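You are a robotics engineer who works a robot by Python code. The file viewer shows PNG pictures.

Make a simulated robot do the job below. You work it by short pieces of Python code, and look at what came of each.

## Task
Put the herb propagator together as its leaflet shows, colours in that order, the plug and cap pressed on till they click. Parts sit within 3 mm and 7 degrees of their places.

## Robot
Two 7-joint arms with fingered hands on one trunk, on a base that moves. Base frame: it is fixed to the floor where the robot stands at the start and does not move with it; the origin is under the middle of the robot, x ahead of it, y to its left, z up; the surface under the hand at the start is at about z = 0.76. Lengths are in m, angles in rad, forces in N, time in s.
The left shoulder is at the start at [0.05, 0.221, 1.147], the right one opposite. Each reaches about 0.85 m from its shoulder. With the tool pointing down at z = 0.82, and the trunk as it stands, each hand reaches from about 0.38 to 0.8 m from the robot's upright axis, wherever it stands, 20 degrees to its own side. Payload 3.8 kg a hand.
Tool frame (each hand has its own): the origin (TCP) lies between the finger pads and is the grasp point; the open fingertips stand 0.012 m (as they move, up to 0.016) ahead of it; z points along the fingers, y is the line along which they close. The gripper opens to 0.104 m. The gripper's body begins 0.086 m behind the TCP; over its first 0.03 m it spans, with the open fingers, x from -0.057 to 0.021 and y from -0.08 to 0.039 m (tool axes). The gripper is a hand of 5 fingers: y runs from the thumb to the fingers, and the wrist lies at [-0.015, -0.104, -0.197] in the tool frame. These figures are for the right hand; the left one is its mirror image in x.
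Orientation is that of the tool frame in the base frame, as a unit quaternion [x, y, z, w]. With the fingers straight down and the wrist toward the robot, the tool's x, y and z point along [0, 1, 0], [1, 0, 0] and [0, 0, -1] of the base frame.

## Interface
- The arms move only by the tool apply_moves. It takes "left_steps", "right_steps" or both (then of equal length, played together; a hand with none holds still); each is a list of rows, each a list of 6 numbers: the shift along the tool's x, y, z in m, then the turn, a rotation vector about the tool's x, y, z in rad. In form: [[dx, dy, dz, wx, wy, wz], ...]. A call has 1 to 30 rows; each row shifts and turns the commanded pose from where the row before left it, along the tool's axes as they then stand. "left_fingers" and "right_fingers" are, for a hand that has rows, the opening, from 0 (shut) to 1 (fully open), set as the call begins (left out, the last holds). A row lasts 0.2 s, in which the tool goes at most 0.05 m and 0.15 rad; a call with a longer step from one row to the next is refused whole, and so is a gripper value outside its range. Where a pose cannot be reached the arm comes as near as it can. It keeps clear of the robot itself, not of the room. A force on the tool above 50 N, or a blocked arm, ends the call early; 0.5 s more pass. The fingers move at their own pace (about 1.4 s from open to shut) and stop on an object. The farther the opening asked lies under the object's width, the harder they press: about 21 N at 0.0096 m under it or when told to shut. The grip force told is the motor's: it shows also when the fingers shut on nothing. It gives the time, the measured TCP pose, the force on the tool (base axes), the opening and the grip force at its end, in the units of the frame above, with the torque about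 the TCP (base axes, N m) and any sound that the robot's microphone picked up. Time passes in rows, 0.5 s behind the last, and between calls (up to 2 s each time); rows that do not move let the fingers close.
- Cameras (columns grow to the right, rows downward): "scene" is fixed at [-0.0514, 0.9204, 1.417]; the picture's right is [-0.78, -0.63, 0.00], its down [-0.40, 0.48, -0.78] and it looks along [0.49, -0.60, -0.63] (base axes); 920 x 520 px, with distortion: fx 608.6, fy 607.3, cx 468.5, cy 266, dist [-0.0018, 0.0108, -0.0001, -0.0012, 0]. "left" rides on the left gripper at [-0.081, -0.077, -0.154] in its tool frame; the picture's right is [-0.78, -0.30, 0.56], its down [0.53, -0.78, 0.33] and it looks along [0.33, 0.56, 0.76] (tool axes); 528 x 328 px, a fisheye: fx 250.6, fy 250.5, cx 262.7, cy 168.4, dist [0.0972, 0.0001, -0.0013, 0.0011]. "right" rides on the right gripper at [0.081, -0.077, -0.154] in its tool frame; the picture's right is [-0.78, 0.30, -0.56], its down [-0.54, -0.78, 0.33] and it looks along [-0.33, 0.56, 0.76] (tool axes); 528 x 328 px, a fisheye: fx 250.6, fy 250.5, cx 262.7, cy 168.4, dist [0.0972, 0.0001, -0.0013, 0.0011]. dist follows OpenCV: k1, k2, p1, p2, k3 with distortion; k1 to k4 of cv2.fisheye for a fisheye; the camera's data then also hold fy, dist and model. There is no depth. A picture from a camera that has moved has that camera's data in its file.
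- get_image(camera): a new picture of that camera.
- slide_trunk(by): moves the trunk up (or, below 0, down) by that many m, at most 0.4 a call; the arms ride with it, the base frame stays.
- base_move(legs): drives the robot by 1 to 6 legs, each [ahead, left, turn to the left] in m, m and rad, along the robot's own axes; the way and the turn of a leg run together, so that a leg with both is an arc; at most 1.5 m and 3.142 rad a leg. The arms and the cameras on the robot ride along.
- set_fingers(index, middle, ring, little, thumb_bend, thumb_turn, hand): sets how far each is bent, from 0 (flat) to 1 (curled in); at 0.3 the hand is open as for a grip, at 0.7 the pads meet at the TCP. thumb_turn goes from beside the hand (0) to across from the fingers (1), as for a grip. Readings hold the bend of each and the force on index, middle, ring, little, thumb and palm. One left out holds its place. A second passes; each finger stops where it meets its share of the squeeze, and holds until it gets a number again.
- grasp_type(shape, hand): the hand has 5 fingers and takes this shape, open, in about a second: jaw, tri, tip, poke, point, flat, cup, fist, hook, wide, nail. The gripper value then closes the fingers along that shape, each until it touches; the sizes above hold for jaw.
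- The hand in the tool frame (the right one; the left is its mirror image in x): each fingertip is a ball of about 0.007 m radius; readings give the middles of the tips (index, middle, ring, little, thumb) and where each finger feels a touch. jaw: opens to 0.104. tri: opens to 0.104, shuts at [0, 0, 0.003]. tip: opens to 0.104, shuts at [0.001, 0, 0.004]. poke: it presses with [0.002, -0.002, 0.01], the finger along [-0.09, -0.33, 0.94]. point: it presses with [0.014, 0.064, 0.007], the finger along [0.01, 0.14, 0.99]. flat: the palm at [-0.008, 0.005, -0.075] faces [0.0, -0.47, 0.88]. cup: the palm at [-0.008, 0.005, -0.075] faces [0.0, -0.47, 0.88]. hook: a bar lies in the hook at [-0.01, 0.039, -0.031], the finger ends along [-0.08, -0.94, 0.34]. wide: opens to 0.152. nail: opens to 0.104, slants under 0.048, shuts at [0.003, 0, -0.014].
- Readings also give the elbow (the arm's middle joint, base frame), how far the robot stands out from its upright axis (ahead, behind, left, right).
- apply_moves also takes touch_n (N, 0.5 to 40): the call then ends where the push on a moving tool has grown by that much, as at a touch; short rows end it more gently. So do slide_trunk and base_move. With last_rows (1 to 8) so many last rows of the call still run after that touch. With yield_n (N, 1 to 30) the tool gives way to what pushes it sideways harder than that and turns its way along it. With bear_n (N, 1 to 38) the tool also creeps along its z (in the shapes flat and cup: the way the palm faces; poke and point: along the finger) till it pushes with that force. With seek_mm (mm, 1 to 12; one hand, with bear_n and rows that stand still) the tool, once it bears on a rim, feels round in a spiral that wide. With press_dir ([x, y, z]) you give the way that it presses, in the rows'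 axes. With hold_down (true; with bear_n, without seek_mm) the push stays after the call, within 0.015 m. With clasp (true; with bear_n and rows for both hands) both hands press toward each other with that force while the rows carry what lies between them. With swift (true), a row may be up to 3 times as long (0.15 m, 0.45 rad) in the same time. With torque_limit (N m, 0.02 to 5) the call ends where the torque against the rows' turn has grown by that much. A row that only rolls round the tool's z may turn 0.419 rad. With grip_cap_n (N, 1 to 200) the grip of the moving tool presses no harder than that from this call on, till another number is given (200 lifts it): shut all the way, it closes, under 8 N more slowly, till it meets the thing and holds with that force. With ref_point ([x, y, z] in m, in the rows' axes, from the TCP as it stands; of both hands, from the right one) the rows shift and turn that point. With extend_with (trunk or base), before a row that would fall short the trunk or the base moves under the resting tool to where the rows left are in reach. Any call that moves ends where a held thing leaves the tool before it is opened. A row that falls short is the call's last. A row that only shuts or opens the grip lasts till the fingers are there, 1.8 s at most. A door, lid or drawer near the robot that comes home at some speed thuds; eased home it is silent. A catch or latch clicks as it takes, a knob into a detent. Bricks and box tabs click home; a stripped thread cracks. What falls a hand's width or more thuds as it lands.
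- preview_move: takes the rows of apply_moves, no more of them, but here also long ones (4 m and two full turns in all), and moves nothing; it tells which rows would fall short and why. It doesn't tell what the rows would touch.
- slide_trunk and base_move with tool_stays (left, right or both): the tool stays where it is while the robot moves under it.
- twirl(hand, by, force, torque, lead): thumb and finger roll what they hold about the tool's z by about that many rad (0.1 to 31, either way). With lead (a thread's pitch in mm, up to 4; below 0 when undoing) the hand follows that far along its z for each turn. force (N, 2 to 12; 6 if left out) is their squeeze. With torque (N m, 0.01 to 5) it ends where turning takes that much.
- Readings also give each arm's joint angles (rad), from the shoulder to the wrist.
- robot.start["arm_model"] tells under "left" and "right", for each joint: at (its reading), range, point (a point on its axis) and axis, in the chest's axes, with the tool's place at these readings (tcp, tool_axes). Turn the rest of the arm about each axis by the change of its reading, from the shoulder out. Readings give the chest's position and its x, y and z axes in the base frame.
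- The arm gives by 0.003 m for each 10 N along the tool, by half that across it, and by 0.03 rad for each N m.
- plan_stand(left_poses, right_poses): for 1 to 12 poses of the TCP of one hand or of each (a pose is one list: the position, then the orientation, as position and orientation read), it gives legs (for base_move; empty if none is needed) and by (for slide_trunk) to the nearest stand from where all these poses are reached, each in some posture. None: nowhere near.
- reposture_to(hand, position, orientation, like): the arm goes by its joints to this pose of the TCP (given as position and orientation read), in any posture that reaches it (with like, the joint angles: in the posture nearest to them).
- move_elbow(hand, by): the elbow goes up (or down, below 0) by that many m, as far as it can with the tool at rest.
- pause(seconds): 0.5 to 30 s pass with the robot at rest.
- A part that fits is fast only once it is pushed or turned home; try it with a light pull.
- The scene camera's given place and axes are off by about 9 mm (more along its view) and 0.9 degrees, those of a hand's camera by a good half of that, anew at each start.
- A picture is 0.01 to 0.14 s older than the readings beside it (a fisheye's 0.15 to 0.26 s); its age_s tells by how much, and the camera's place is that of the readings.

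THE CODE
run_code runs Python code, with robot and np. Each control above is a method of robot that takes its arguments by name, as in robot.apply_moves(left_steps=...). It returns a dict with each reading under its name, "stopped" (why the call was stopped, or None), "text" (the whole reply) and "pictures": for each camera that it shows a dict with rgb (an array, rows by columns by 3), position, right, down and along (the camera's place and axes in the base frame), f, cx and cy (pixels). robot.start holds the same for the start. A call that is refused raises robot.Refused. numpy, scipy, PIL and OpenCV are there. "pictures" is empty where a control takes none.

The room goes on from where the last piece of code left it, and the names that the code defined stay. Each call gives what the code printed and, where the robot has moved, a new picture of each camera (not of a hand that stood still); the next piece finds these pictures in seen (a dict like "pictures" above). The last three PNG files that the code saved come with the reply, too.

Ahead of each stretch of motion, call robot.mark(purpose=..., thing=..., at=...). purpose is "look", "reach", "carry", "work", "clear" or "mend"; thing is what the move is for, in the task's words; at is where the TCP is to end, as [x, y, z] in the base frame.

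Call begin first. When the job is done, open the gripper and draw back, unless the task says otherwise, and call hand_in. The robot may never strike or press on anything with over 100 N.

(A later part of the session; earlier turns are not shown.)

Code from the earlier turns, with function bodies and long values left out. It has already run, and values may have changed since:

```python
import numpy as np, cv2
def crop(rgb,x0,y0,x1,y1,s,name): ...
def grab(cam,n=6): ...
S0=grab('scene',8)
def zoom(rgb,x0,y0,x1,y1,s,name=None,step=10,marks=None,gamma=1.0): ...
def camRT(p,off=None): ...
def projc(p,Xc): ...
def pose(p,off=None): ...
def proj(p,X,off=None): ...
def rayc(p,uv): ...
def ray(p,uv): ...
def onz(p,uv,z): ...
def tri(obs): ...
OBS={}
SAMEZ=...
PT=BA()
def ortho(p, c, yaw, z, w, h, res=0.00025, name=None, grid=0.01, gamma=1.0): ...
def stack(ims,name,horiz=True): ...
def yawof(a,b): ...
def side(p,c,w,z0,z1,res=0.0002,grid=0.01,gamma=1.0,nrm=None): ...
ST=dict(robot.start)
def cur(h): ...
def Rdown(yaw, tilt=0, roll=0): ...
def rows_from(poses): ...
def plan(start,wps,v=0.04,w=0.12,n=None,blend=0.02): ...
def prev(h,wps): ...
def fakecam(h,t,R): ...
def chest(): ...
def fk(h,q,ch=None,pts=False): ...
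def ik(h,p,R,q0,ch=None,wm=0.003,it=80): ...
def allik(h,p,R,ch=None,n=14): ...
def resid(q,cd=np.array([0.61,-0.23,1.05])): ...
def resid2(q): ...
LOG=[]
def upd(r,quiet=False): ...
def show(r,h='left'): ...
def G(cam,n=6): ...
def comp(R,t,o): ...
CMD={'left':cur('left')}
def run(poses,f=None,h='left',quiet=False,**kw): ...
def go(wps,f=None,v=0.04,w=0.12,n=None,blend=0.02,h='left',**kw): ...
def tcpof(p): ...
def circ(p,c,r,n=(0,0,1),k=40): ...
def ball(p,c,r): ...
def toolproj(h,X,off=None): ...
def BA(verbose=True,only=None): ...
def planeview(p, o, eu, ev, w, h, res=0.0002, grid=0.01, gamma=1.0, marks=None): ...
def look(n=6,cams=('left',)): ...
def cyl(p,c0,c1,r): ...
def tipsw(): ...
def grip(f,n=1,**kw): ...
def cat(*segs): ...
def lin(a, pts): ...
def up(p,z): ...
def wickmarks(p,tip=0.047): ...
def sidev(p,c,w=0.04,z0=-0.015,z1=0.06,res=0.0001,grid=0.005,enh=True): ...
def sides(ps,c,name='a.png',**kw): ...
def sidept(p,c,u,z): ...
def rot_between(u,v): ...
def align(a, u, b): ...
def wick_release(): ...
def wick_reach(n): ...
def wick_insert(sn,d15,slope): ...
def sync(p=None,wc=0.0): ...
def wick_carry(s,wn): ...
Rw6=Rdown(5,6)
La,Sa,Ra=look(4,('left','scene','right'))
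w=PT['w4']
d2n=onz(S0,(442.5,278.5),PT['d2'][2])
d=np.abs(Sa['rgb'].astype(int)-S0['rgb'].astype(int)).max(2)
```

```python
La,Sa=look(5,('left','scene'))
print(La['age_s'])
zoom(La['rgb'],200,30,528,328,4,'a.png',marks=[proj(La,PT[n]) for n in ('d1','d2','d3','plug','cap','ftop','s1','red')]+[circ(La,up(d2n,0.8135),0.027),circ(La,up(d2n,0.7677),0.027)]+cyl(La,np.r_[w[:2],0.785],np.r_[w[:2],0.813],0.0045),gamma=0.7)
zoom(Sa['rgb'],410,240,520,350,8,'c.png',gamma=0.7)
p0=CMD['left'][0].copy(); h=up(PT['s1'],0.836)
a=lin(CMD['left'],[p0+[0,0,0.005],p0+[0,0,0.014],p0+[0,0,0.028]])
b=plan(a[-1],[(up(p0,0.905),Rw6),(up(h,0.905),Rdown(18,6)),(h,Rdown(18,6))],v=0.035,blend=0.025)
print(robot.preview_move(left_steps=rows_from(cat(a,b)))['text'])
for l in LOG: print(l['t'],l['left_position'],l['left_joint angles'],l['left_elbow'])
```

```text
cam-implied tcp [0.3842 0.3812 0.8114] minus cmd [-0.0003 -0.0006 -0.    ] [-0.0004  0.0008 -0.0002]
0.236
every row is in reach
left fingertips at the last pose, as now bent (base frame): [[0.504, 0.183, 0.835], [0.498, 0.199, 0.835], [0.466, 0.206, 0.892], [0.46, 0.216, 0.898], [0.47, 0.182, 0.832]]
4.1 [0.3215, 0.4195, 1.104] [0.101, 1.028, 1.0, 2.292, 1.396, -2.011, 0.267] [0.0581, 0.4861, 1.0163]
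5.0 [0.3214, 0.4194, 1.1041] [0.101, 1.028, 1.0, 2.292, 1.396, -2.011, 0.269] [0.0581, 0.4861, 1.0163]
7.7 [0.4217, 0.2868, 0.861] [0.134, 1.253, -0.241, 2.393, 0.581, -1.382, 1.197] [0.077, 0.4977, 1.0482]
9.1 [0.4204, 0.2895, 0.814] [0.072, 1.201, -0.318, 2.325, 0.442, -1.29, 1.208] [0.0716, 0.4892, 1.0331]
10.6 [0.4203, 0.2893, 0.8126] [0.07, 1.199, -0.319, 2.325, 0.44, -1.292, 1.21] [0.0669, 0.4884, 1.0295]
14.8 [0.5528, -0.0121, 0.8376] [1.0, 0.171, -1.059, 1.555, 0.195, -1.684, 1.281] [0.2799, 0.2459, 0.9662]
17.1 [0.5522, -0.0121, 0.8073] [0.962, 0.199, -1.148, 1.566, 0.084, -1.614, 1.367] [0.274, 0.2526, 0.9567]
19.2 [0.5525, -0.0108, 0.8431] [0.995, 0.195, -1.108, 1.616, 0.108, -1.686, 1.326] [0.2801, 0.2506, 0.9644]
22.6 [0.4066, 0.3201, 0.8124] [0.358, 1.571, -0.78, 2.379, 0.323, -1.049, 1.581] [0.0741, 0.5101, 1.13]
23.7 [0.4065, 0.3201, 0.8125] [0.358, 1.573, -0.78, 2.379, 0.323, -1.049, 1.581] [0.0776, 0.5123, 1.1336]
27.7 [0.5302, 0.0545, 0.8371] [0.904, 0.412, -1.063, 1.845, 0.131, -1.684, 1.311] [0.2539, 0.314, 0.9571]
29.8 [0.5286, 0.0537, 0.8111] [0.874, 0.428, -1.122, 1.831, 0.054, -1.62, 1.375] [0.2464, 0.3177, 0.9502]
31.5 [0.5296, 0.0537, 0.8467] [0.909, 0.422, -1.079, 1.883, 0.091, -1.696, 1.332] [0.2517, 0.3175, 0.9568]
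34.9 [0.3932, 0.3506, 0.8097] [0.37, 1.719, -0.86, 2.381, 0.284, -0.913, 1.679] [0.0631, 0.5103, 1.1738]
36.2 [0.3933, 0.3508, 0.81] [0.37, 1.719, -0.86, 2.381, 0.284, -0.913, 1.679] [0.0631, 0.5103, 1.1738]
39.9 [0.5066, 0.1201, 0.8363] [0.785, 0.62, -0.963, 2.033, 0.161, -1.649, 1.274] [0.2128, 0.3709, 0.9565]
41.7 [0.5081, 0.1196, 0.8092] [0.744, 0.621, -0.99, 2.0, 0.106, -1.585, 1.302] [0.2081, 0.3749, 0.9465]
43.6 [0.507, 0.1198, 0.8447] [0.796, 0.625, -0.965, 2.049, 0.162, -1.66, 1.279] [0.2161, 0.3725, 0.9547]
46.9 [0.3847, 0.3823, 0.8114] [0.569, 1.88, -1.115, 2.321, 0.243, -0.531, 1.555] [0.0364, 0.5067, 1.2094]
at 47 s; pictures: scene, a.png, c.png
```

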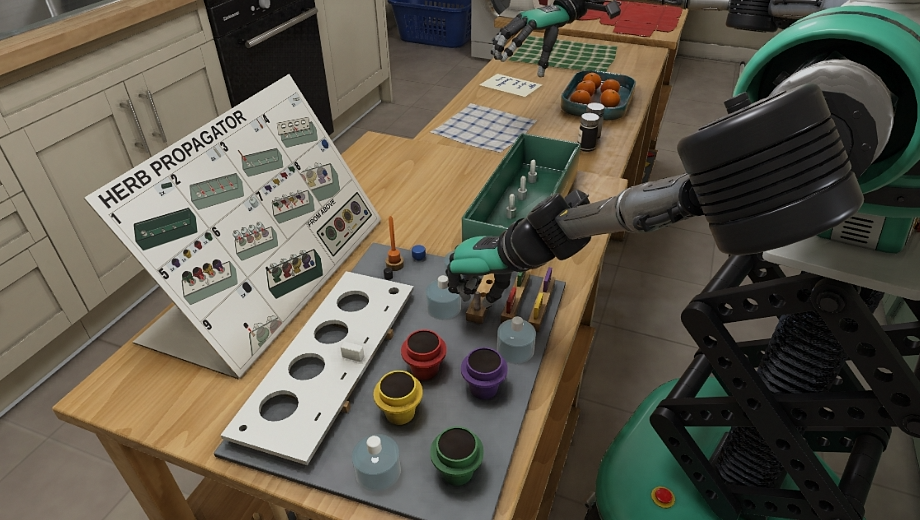

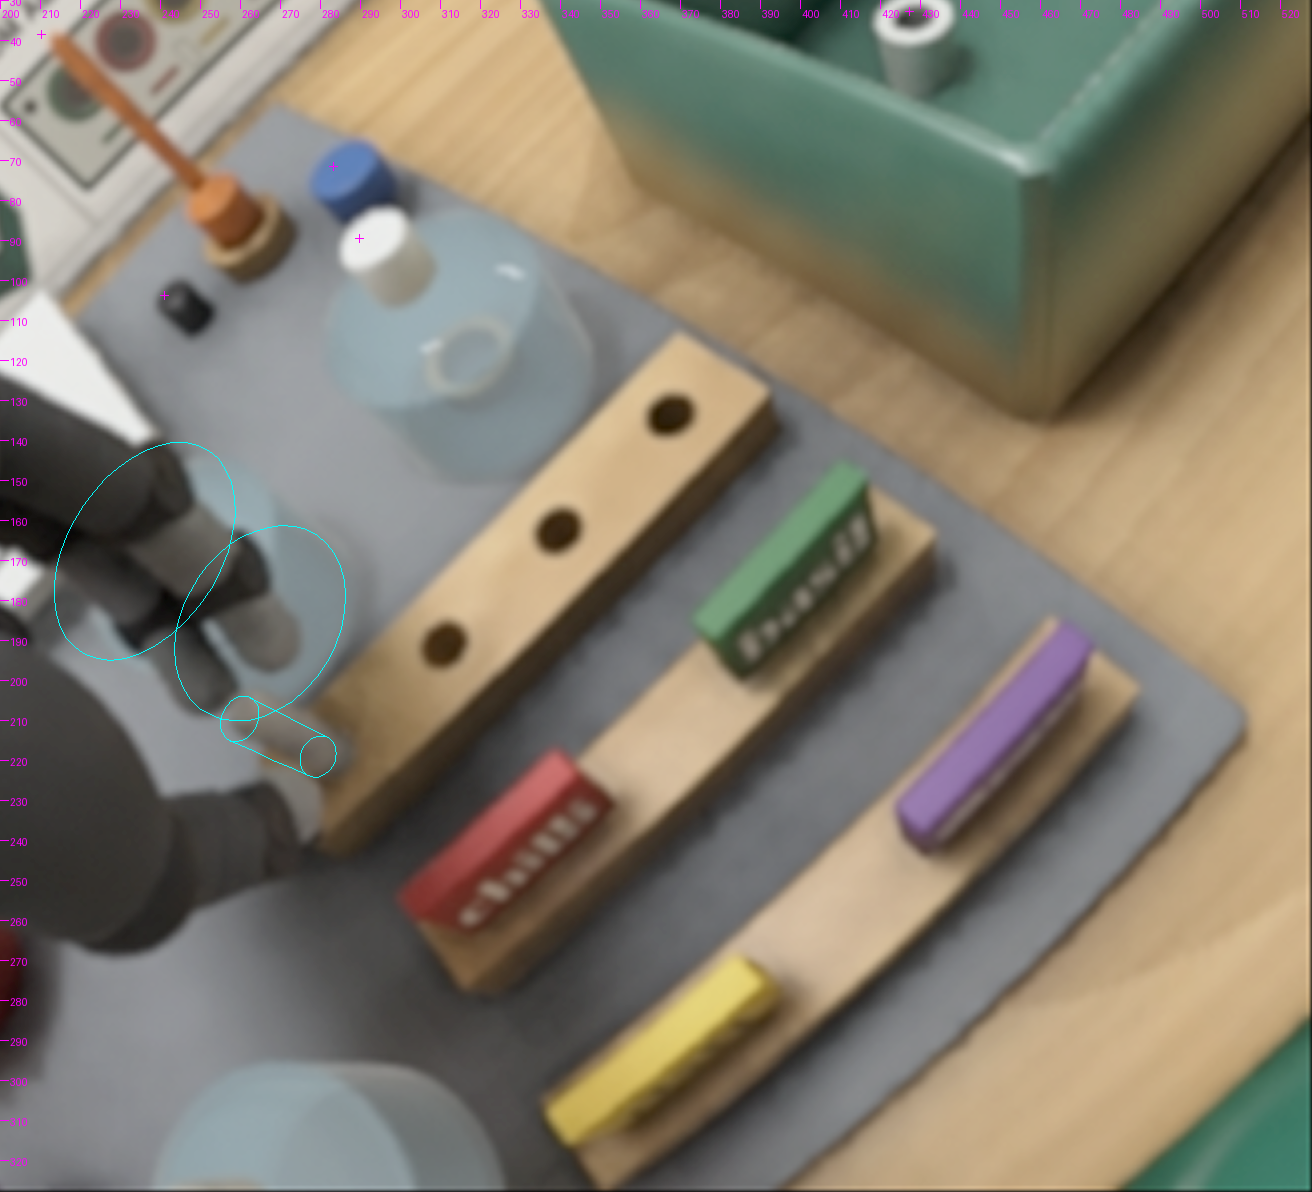

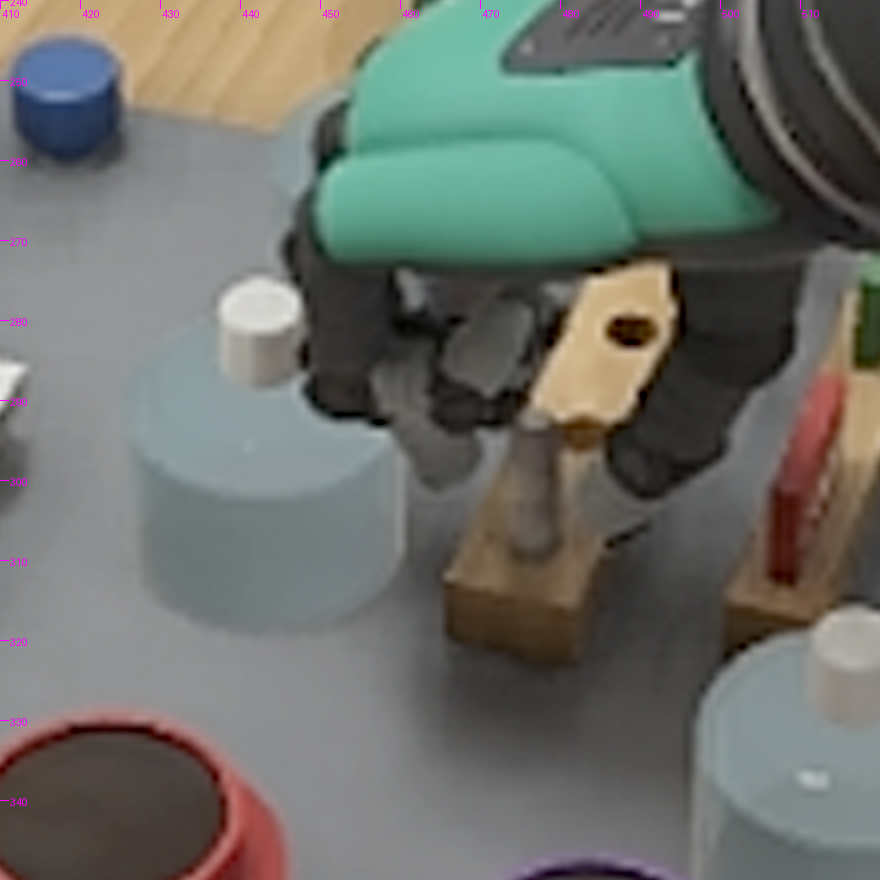

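```python
PT['d2']=d2n
for v in OBS: OBS[v].pop('d2',None)
SAMEZ[2].remove('d2')
r=grip(0.0,grip_cap_n=6); print(ST['left_touch'])
sync()
p0=CMD['left'][0].copy(); dloc=CMD['left'][1].T@((PT['w4']-p0)*[1,1,0]); zpick=p0[2]; print(dloc)
robot.mark(purpose='carry',thing='wick',at=[0.486,0.186,0.809])
run(lin(CMD['left'],[p0+[0,0,0.005],p0+[0,0,0.013],p0+[0,0,0.023]]))
r=upd(robot.slide_trunk(by=0.09,tool_stays='right')); print(r['text'])
```

```text
t 48.0 stop: None | pos [0.3848 0.3825 0.8116] zax [ 0.104  0.01  -0.995] yaw 5.3 F [-0.2, -0.2, -0.8] M [0.04, -0.03, -0.03] open 0.0028 grip 4.1 ff [3.6, 1.5, 0.1, 0.0, 4.2, 0.0]
    {'left_mean force': [0.03, 0.15, -0.02], 'left_touch': [[-0.0048, 0.0066, 0.0041], [0.0045, 0.0038, 0.003], None, None, [0.0003, -0.002, 0.0022]], "left joints allow a turn about the tool's z of": [5.76, -2.094]}
    cmd [0.3844 0.3817 0.8114] meas-cmd [0.0004 0.0008 0.0002] [ 0.0004 -0.0008  0.0002]
[[-0.0048, 0.0066, 0.0041], [0.0045, 0.0038, 0.003], None, None, [0.0003, -0.002, 0.0022]]
[-0.0007  0.0001  0.    ]
t 49.0 stop: None | pos [0.3831 0.382  0.8356] zax [ 0.104  0.01  -0.995] yaw 5.3 F [-0.4, 0.1, 0.4] M [0.03, 0.01, -0.02] open 0.002 grip 4.0 ff [3.8, 1.9, 0.0, 0.0, 3.6, 0.1]
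    {'left_touch': [[-0.0047, 0.0054, 0.003], [0.0041, 0.0038, 0.0038], None, None, [0.0003, -0.0018, 0.003]], "left joints allow a turn about the tool's z of": [5.76, -2.094]}
    cmd [0.3845 0.3819 0.8346] meas-cmd [-0.0014  0.0001  0.001 ] [ 0.0001 -0.0006  0.0002]
t 50.6 stop: None | pos [0.3844 0.3812 0.893 ] zax [ 0.103  0.012 -0.995] yaw 5.3 F [0.1, 0.2, -0.7] M [-0.03, 0.0, -0.06] open 0.0016 grip 4.8 ff [4.5, 3.2, 0.0, 0.0, 3.7, 0.0]
    {'left_touch': [[-0.005, 0.0064, 0.0047], [0.0028, 0.0027, 0.003], None, None, [-0.0004, -0.0026, 0.0025]], 'right hand out of reach, approached as far as the arm can': 'row 1'}
t: 50.6
left_position: [0.3844, 0.3812, 0.893]
left_orientation: [0.673, 0.738, 0.039, 0.034]
left_contact_force: [0.1, 0.2, -0.7]
left_moment: [-0.03, 0.0, -0.06]
left_opening: 0.0016
left_grip_force: 4.8
left_shape: tri
left_bend: [0.68, 0.71, 1.0, 1.0, 0.69, 1.0]
left_finger forces: [4.5, 3.2, 0.0, 0.0, 3.7, 0.0]
left_fingertips: [[-0.0091, 0.0082, 0.0042], [0.0078, 0.0052, 0.0033], [0.0251, -0.0053, -0.0633], [0.0356, -0.0071, -0.0675], [-0.0001, -0.0091, 0.0026]]
left_touch: [[-0.005, 0.0064, 0.0047], [0.0028, 0.0027, 0.003], -, -, [-0.0004, -0.0026, 0.0025]]
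left_joint angles: [0.497, 1.881, -1.018, 2.307, 0.41, -0.538, 1.431]
left_elbow: [0.0189, 0.5053, 1.2752]
right_position: [0.6799, -0.1343, 0.9439]
right_orientation: [0.168, 0.956, 0.237, 0.042]
right_contact_force: [0.0, -0.4, 0.1]
right_moment: [0.01, -0.01, 0.03]
right_opening: 0.1037
right_grip_force: 0.0
right_shape: jaw
right_bend: [0.3, 0.3, 0.3, 0.3, 0.3, 0.97]
right_finger forces: [0.0, 0.0, 0.0, 0.0, 0.0, 0.1]
right_fingertips: [[0.0062, 0.058, 0.0027], [-0.0109, 0.0597, 0.0036], [-0.0277, 0.059, 0.0004], [-0.0432, 0.0569, -0.0192], [-0.0006, -0.0589, 0.002]]
right_joint angles: [1.356, 0.351, -1.23, 0.4, -0.73, 1.157, 1.574]
right_elbow: [0.3096, -0.2965, 1.1315]
right hand out of reach, approached as far as the arm can: row 1
trunk travel left (down, up): [-0.282, 0.175]
robot x, y, heading: [0.0016, 0.0033, -0.004]
stands out: [0.744, 0.338, 0.577, 0.372]
chest position: [-0.0052, 0.0004, 1.2104]
chest axes: [[0.9966, 0.0, -0.0826], [0.0, 1.0, 0.0], [0.0826, 0.0, 0.9966]]
at 51 s; pictures: scene, left
```

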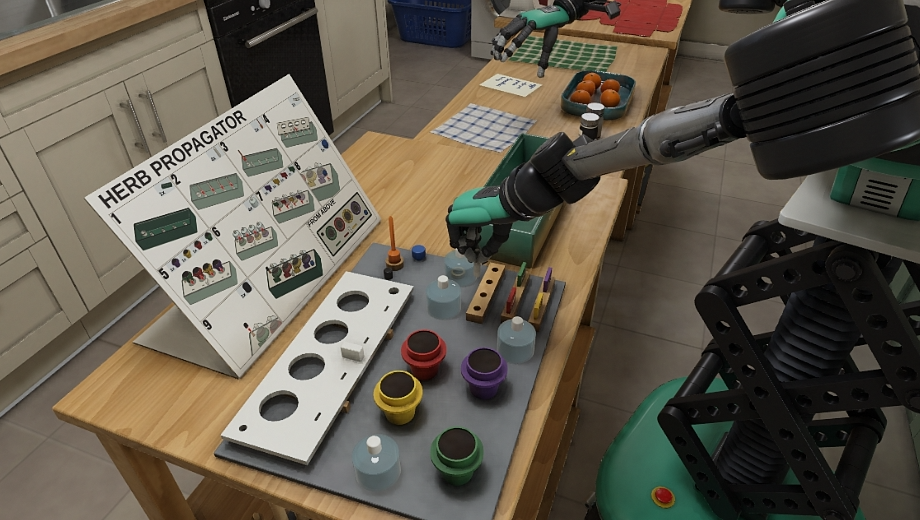

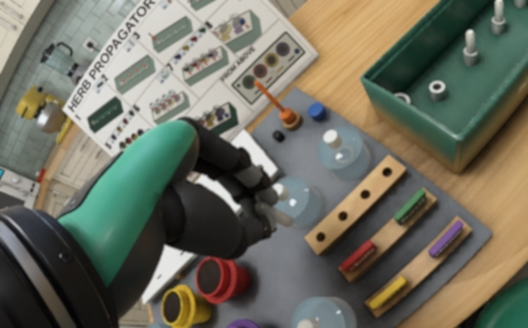

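```python
L2=G('left',8); S2=G('scene',4); S2['RT']=S0['RT']
sync(L2)
Rw6=Rdown(18,6)
p0=CMD['left'][0].copy()
h=np.r_[PT['s1'][:2],zpick+0.0237]-(Rw6@np.array([-0.0015,0.0012,0.003]))*[1,1,0]
robot.mark(purpose='carry',thing='wick',at=[float(h[0]),float(h[1]),0.809])
r=go([(up(p0+(h-p0)*0.25,0.91),Rdown(9,6)),(up(h,0.905),Rw6),(h+[0,0,0.004],Rw6),(h,Rw6)],v=0.024,blend=0.02)
print(ST['left_joint angles'],ST['left_elbow'])
ps=look(5,('left','right','scene'))
sides(ps[:2],PT['s1'],z1=0.065)
Ra=ps[1]
zoom(Ra['rgb'],0,0,170,240,4.5,'b.png',marks=[circ(Ra,PT[n],0.0095) for n in('s1','s2','s3','s4')]+[proj(Ra,PT[n]) for n in ('tFR','matF','ftop','ring')])
```

```text
t 54.6 stop: None | pos [0.4844 0.188  0.8366] zax [ 0.098  0.032 -0.995] yaw 17.4 F [0.0, 0.1, 0.0] M [-0.05, 0.0, -0.01] open 0.0006 grip 4.3 ff [4.4, 2.7, 0.0, 0.1, 3.4, 0.0]
    {'left_touch': [[-0.0062, 0.0055, 0.0048], [0.0033, 0.0037, 0.0033], None, None, [-0.0015, -0.0014, 0.0021]], "left joints allow a turn about the tool's z of": [4.189, -0.873]}
    cmd [0.4862 0.1877 0.8353] meas-cmd [-0.0018  0.0003  0.0013] [ 0.0008  0.0018 -0.0099]
[0.621, 0.843, -0.993, 2.019, 0.171, -1.388, 1.339] [0.1558, 0.4219, 1.0369]
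cam-implied tcp [0.4846 0.187  0.8349] minus cmd [-0.0016 -0.0008 -0.0005] [ 0.0016  0.0017 -0.0099]
at 55 s; pictures: scene, left, a.png, b.png
```

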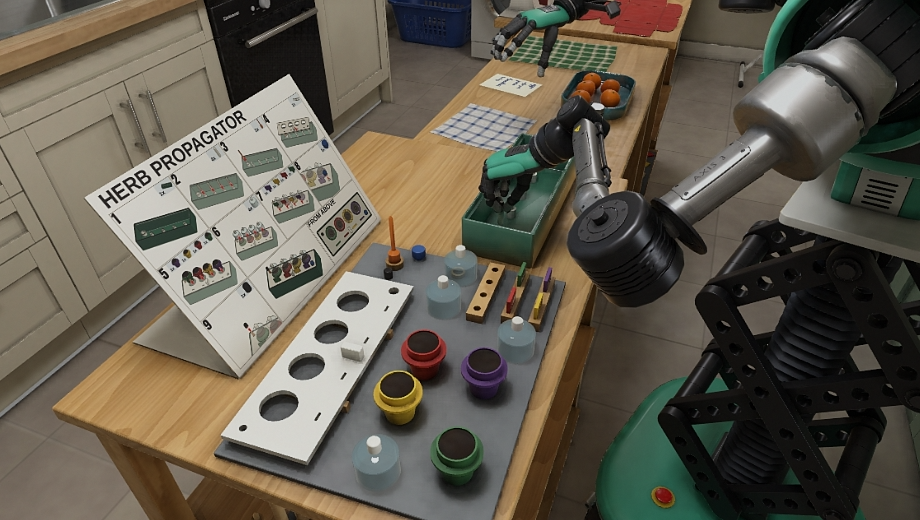

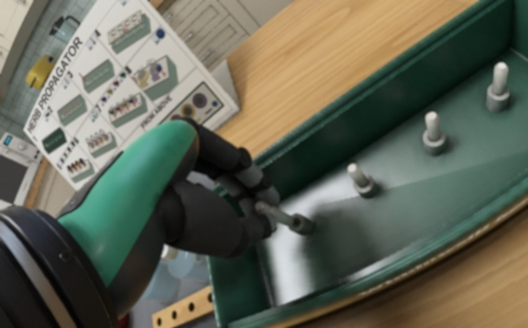

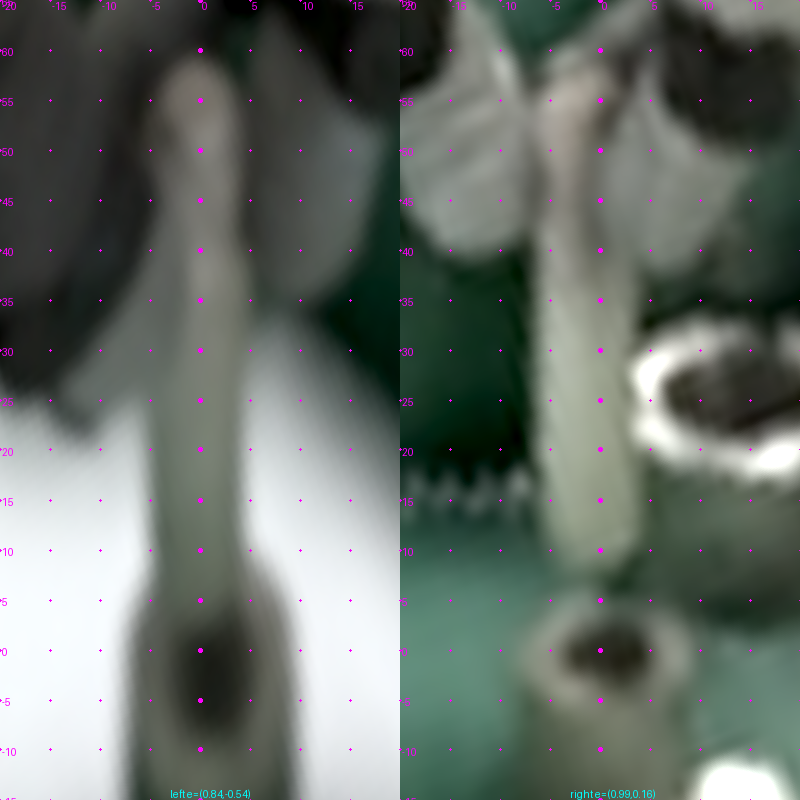

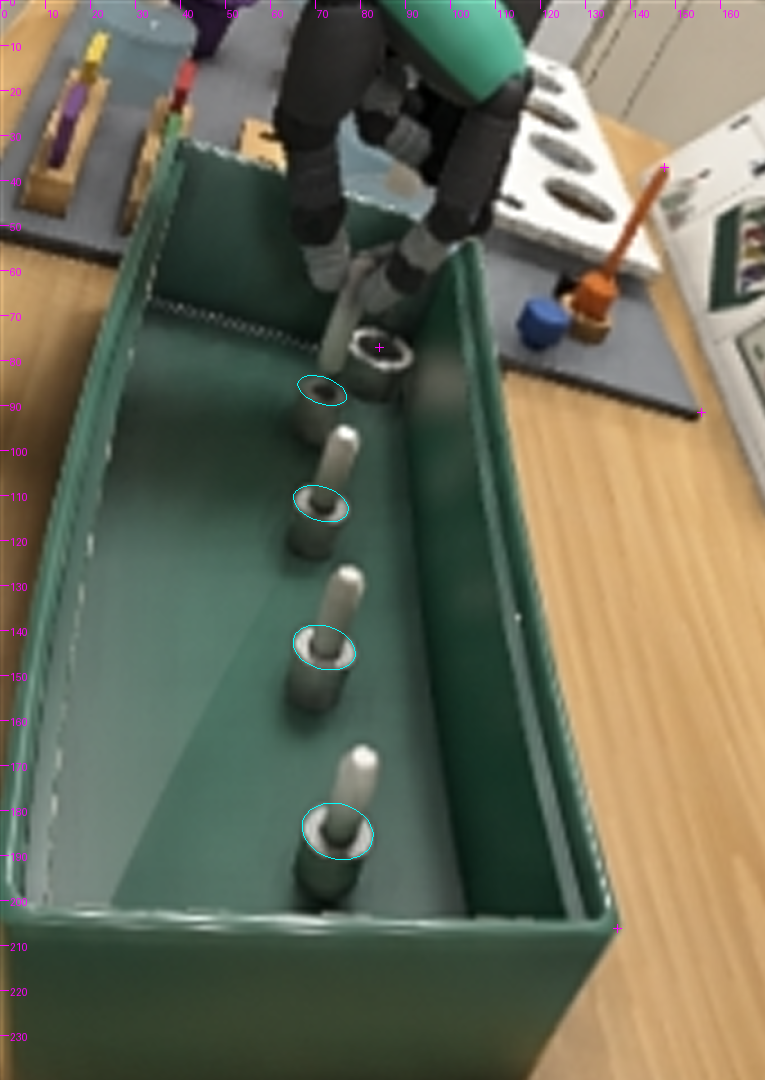

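```python
r=wick_insert('s1',(-1.85,0.25),(-0.022,-0.022))
```

```text
t 56.5 stop: None | pos [0.4871 0.1876 0.8088] zax [ 0.078  0.012 -0.997] yaw 17.8 F [-0.5, -0.8, -0.6] M [0.0, 0.02, -0.05] open 0.0006 grip 3.9 ff [4.4, 2.6, 0.0, 0.0, 3.9, 0.0]
    {'left_touch': [[-0.0056, 0.0045, 0.0039], [0.0028, 0.0037, 0.0035], None, None, [-0.0015, -0.0033, 0.0041]], "left joints allow a turn about the tool's z of": [4.014, -1.047]}
    cmd [0.4888 0.1883 0.8085] meas-cmd [-0.0017 -0.0007  0.0003] [ 0.0022 -0.0006 -0.005 ]
cam-implied tcp [0.4885 0.1886 0.8107] minus cmd [-0.0003  0.0003  0.0022] [ 0.0009 -0.0002 -0.0033]
at 56 s; pictures: scene, left, a.png
```

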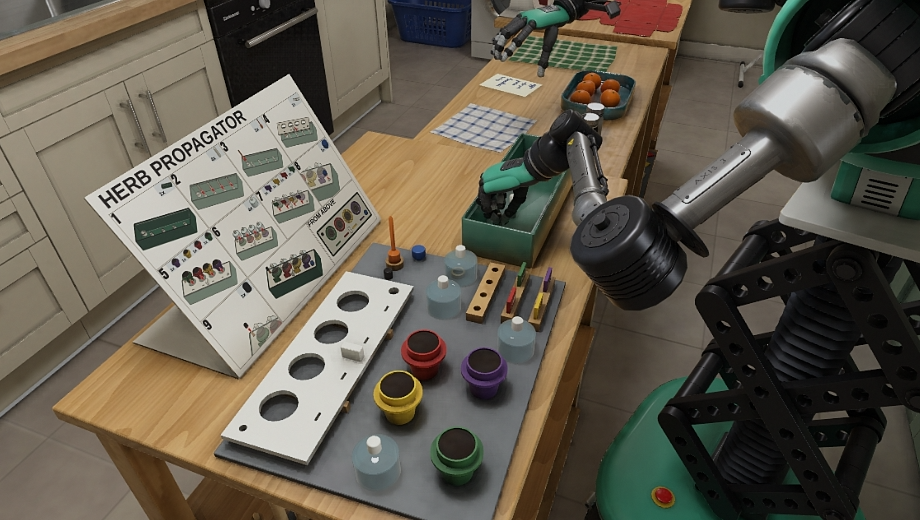

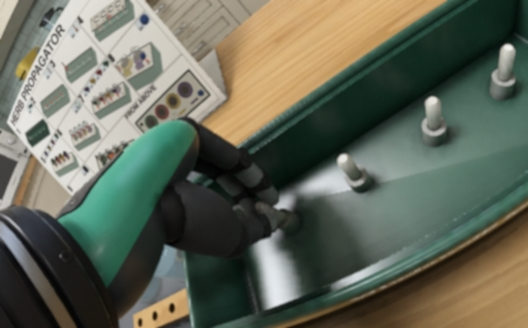

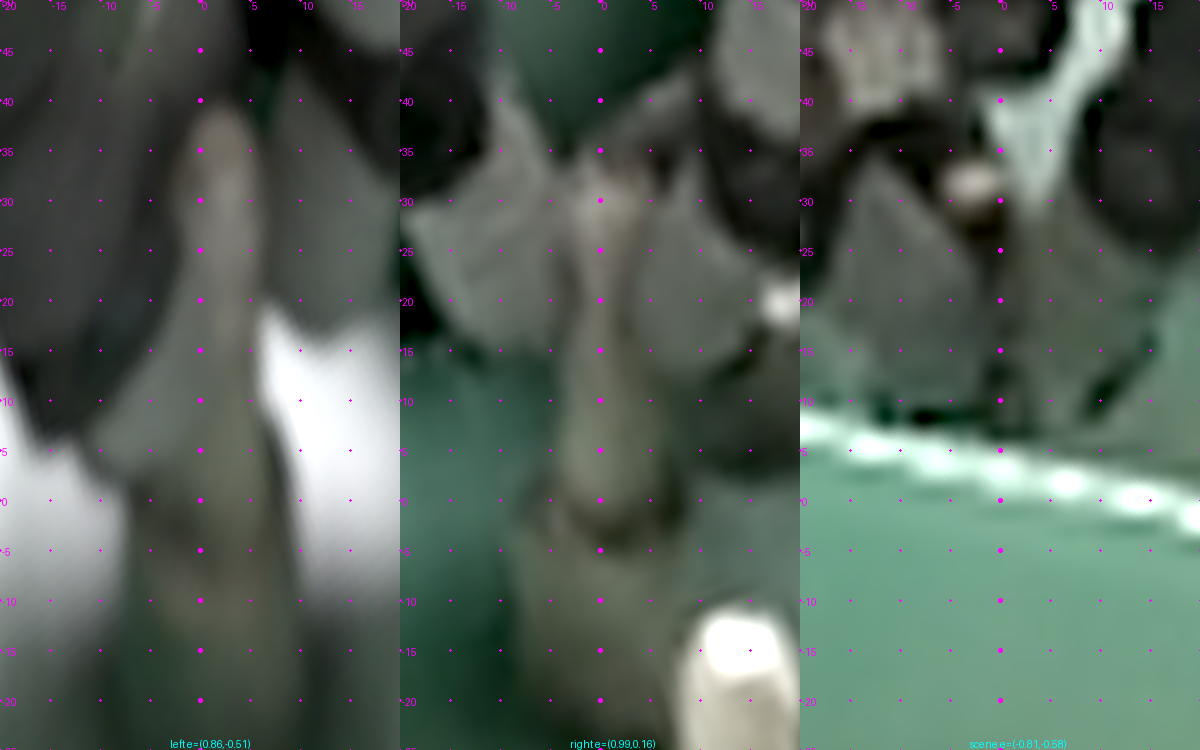

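```python
sync()
wick_release()
Rf=Rdown(18,3)
hf=up(PT['ftop'],0.90)
robot.mark(purpose='reach',thing='float',at=up(PT['ftop'],0.862).tolist())
p0=CMD['left'][0]
go([(up(p0,0.88),Rf),(up(p0+(hf-p0)*0.6,0.905),Rf),(hf,Rf)],v=0.035)
r=upd(robot.grasp_type(shape='tip',hand='left')); print(r['left_fingertips'])
L3,Sa,Ra=look(6,('left','scene','right'))
stack([sidev(Ra,PT[s],z0=-0.025,z1=0.05,w=0.03) for s in('s1','s2','s3','s4')],'b.png')
zoom(L3['rgb'],200,120,528,328,4,'a.png',marks=[proj(L3,PT[n]) for n in ('d1','d2','plug','cap','ftop','s1','matF','dFR','dNR','ph','tFL','tNL')],gamma=0.7)
```

```text
t 58.6 stop: None | pos [0.4882 0.1888 0.8445] zax [ 0.08   0.011 -0.997] yaw 17.8 F [-0.2, -0.6, 0.5] M [0.04, -0.01, 0.0] open 0.0123 grip 0.0 ff [0.0, 0.0, 0.0, 0.0, 0.1, 0.1]
    {"left joints allow a turn about the tool's z of": [4.014, -0.873]}
    cmd [0.4878 0.1881 0.8437] meas-cmd [0.0004 0.0007 0.0008] [-0.0005 -0.0018 -0.0009]
t 60.8 stop: None | pos [0.5714 0.3738 0.8993] zax [ 0.048  0.015 -0.999] yaw 17.8 F [0.3, -0.1, -0.1] M [-0.03, -0.01, -0.02] open 0.0123 grip 0.0 ff [0.1, 0.0, 0.0, 0.0, 0.0, 0.0]
    {"left joints allow a turn about the tool's z of": [1.92, -2.269]}
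    cmd [0.5704 0.373  0.9   ] meas-cmd [ 0.001   0.0008 -0.0007] [-0.0014  0.002  -0.0032]
t 61.7 stop: None | pos [0.5717 0.374  0.8989] zax [ 0.049  0.016 -0.999] yaw 17.7 F [-0.7, 1.0, 0.0] M [-0.01, 0.04, 0.03] open 0.0927 grip 0.0 ff [0.0, 0.0, 0.0, 0.0, 0.1, 0.0]
[[-0.0011, 0.0579, 0.0017], [0.0086, -0.0027, -0.0459], [0.025, -0.0077, -0.0548], [0.0363, -0.0087, -0.062], [0.0001, -0.0588, 0.0025]]
cam-implied tcp [0.5705 0.3742 0.8992] minus cmd [ 0.0001  0.0011 -0.0008] [-0.0005  0.0008 -0.0041]
at 63 s; pictures: scene, left, b.png, a.png
```

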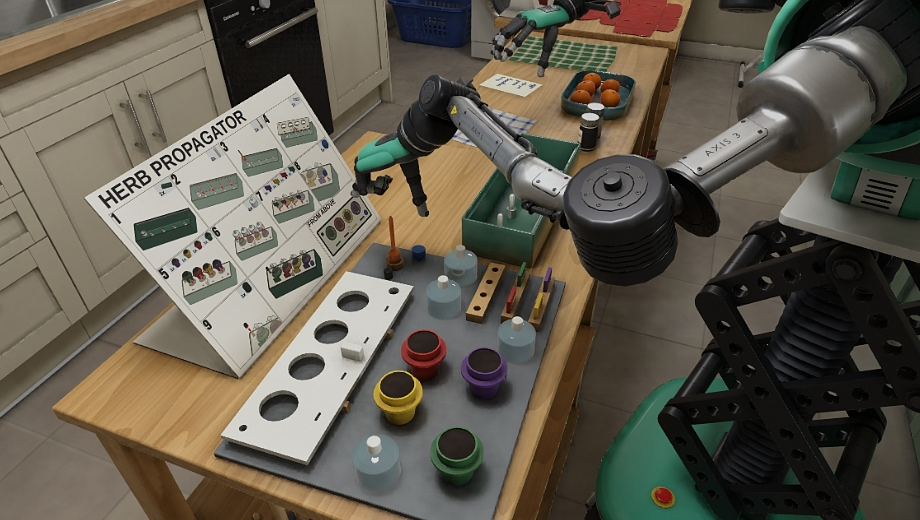

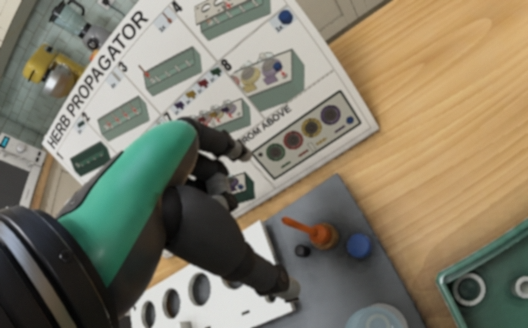

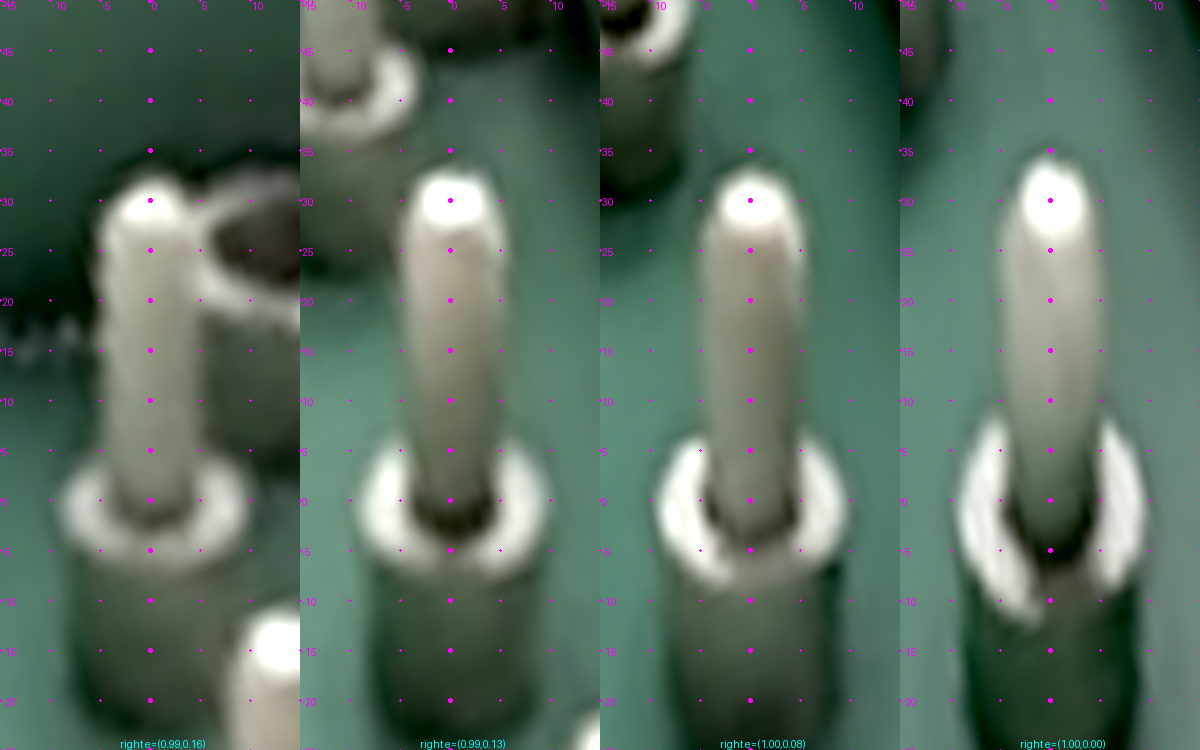

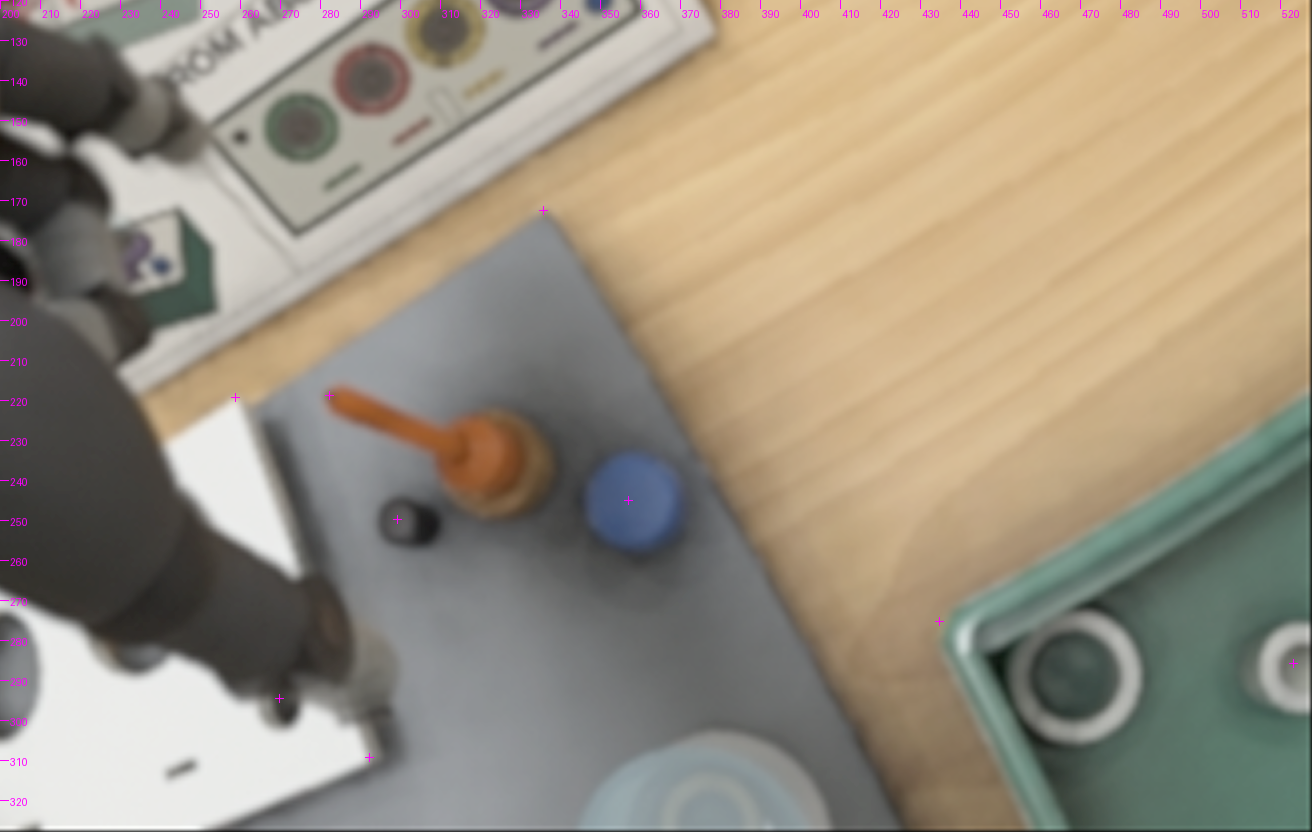

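```python
zoom(L2['rgb'],290,140,500,328,6.5,'a.png',marks=[proj(L2,PT[n]) for n in ('d1','d2','d3','matN','wbNR','wbNL','wbFL')],gamma=0.7)
zoom(L2['rgb'],140,60,360,328,5,'b.png',marks=[proj(L2,PT[n]) for n in ('d1','d2','plug','cap','ftop','matF','red','purple','dNR')],gamma=0.7)
zoom(S2['rgb'],495,250,570,330,14,'c.png',step=5)
```

```text
at 63 s; pictures: a.png, b.png, c.png
```

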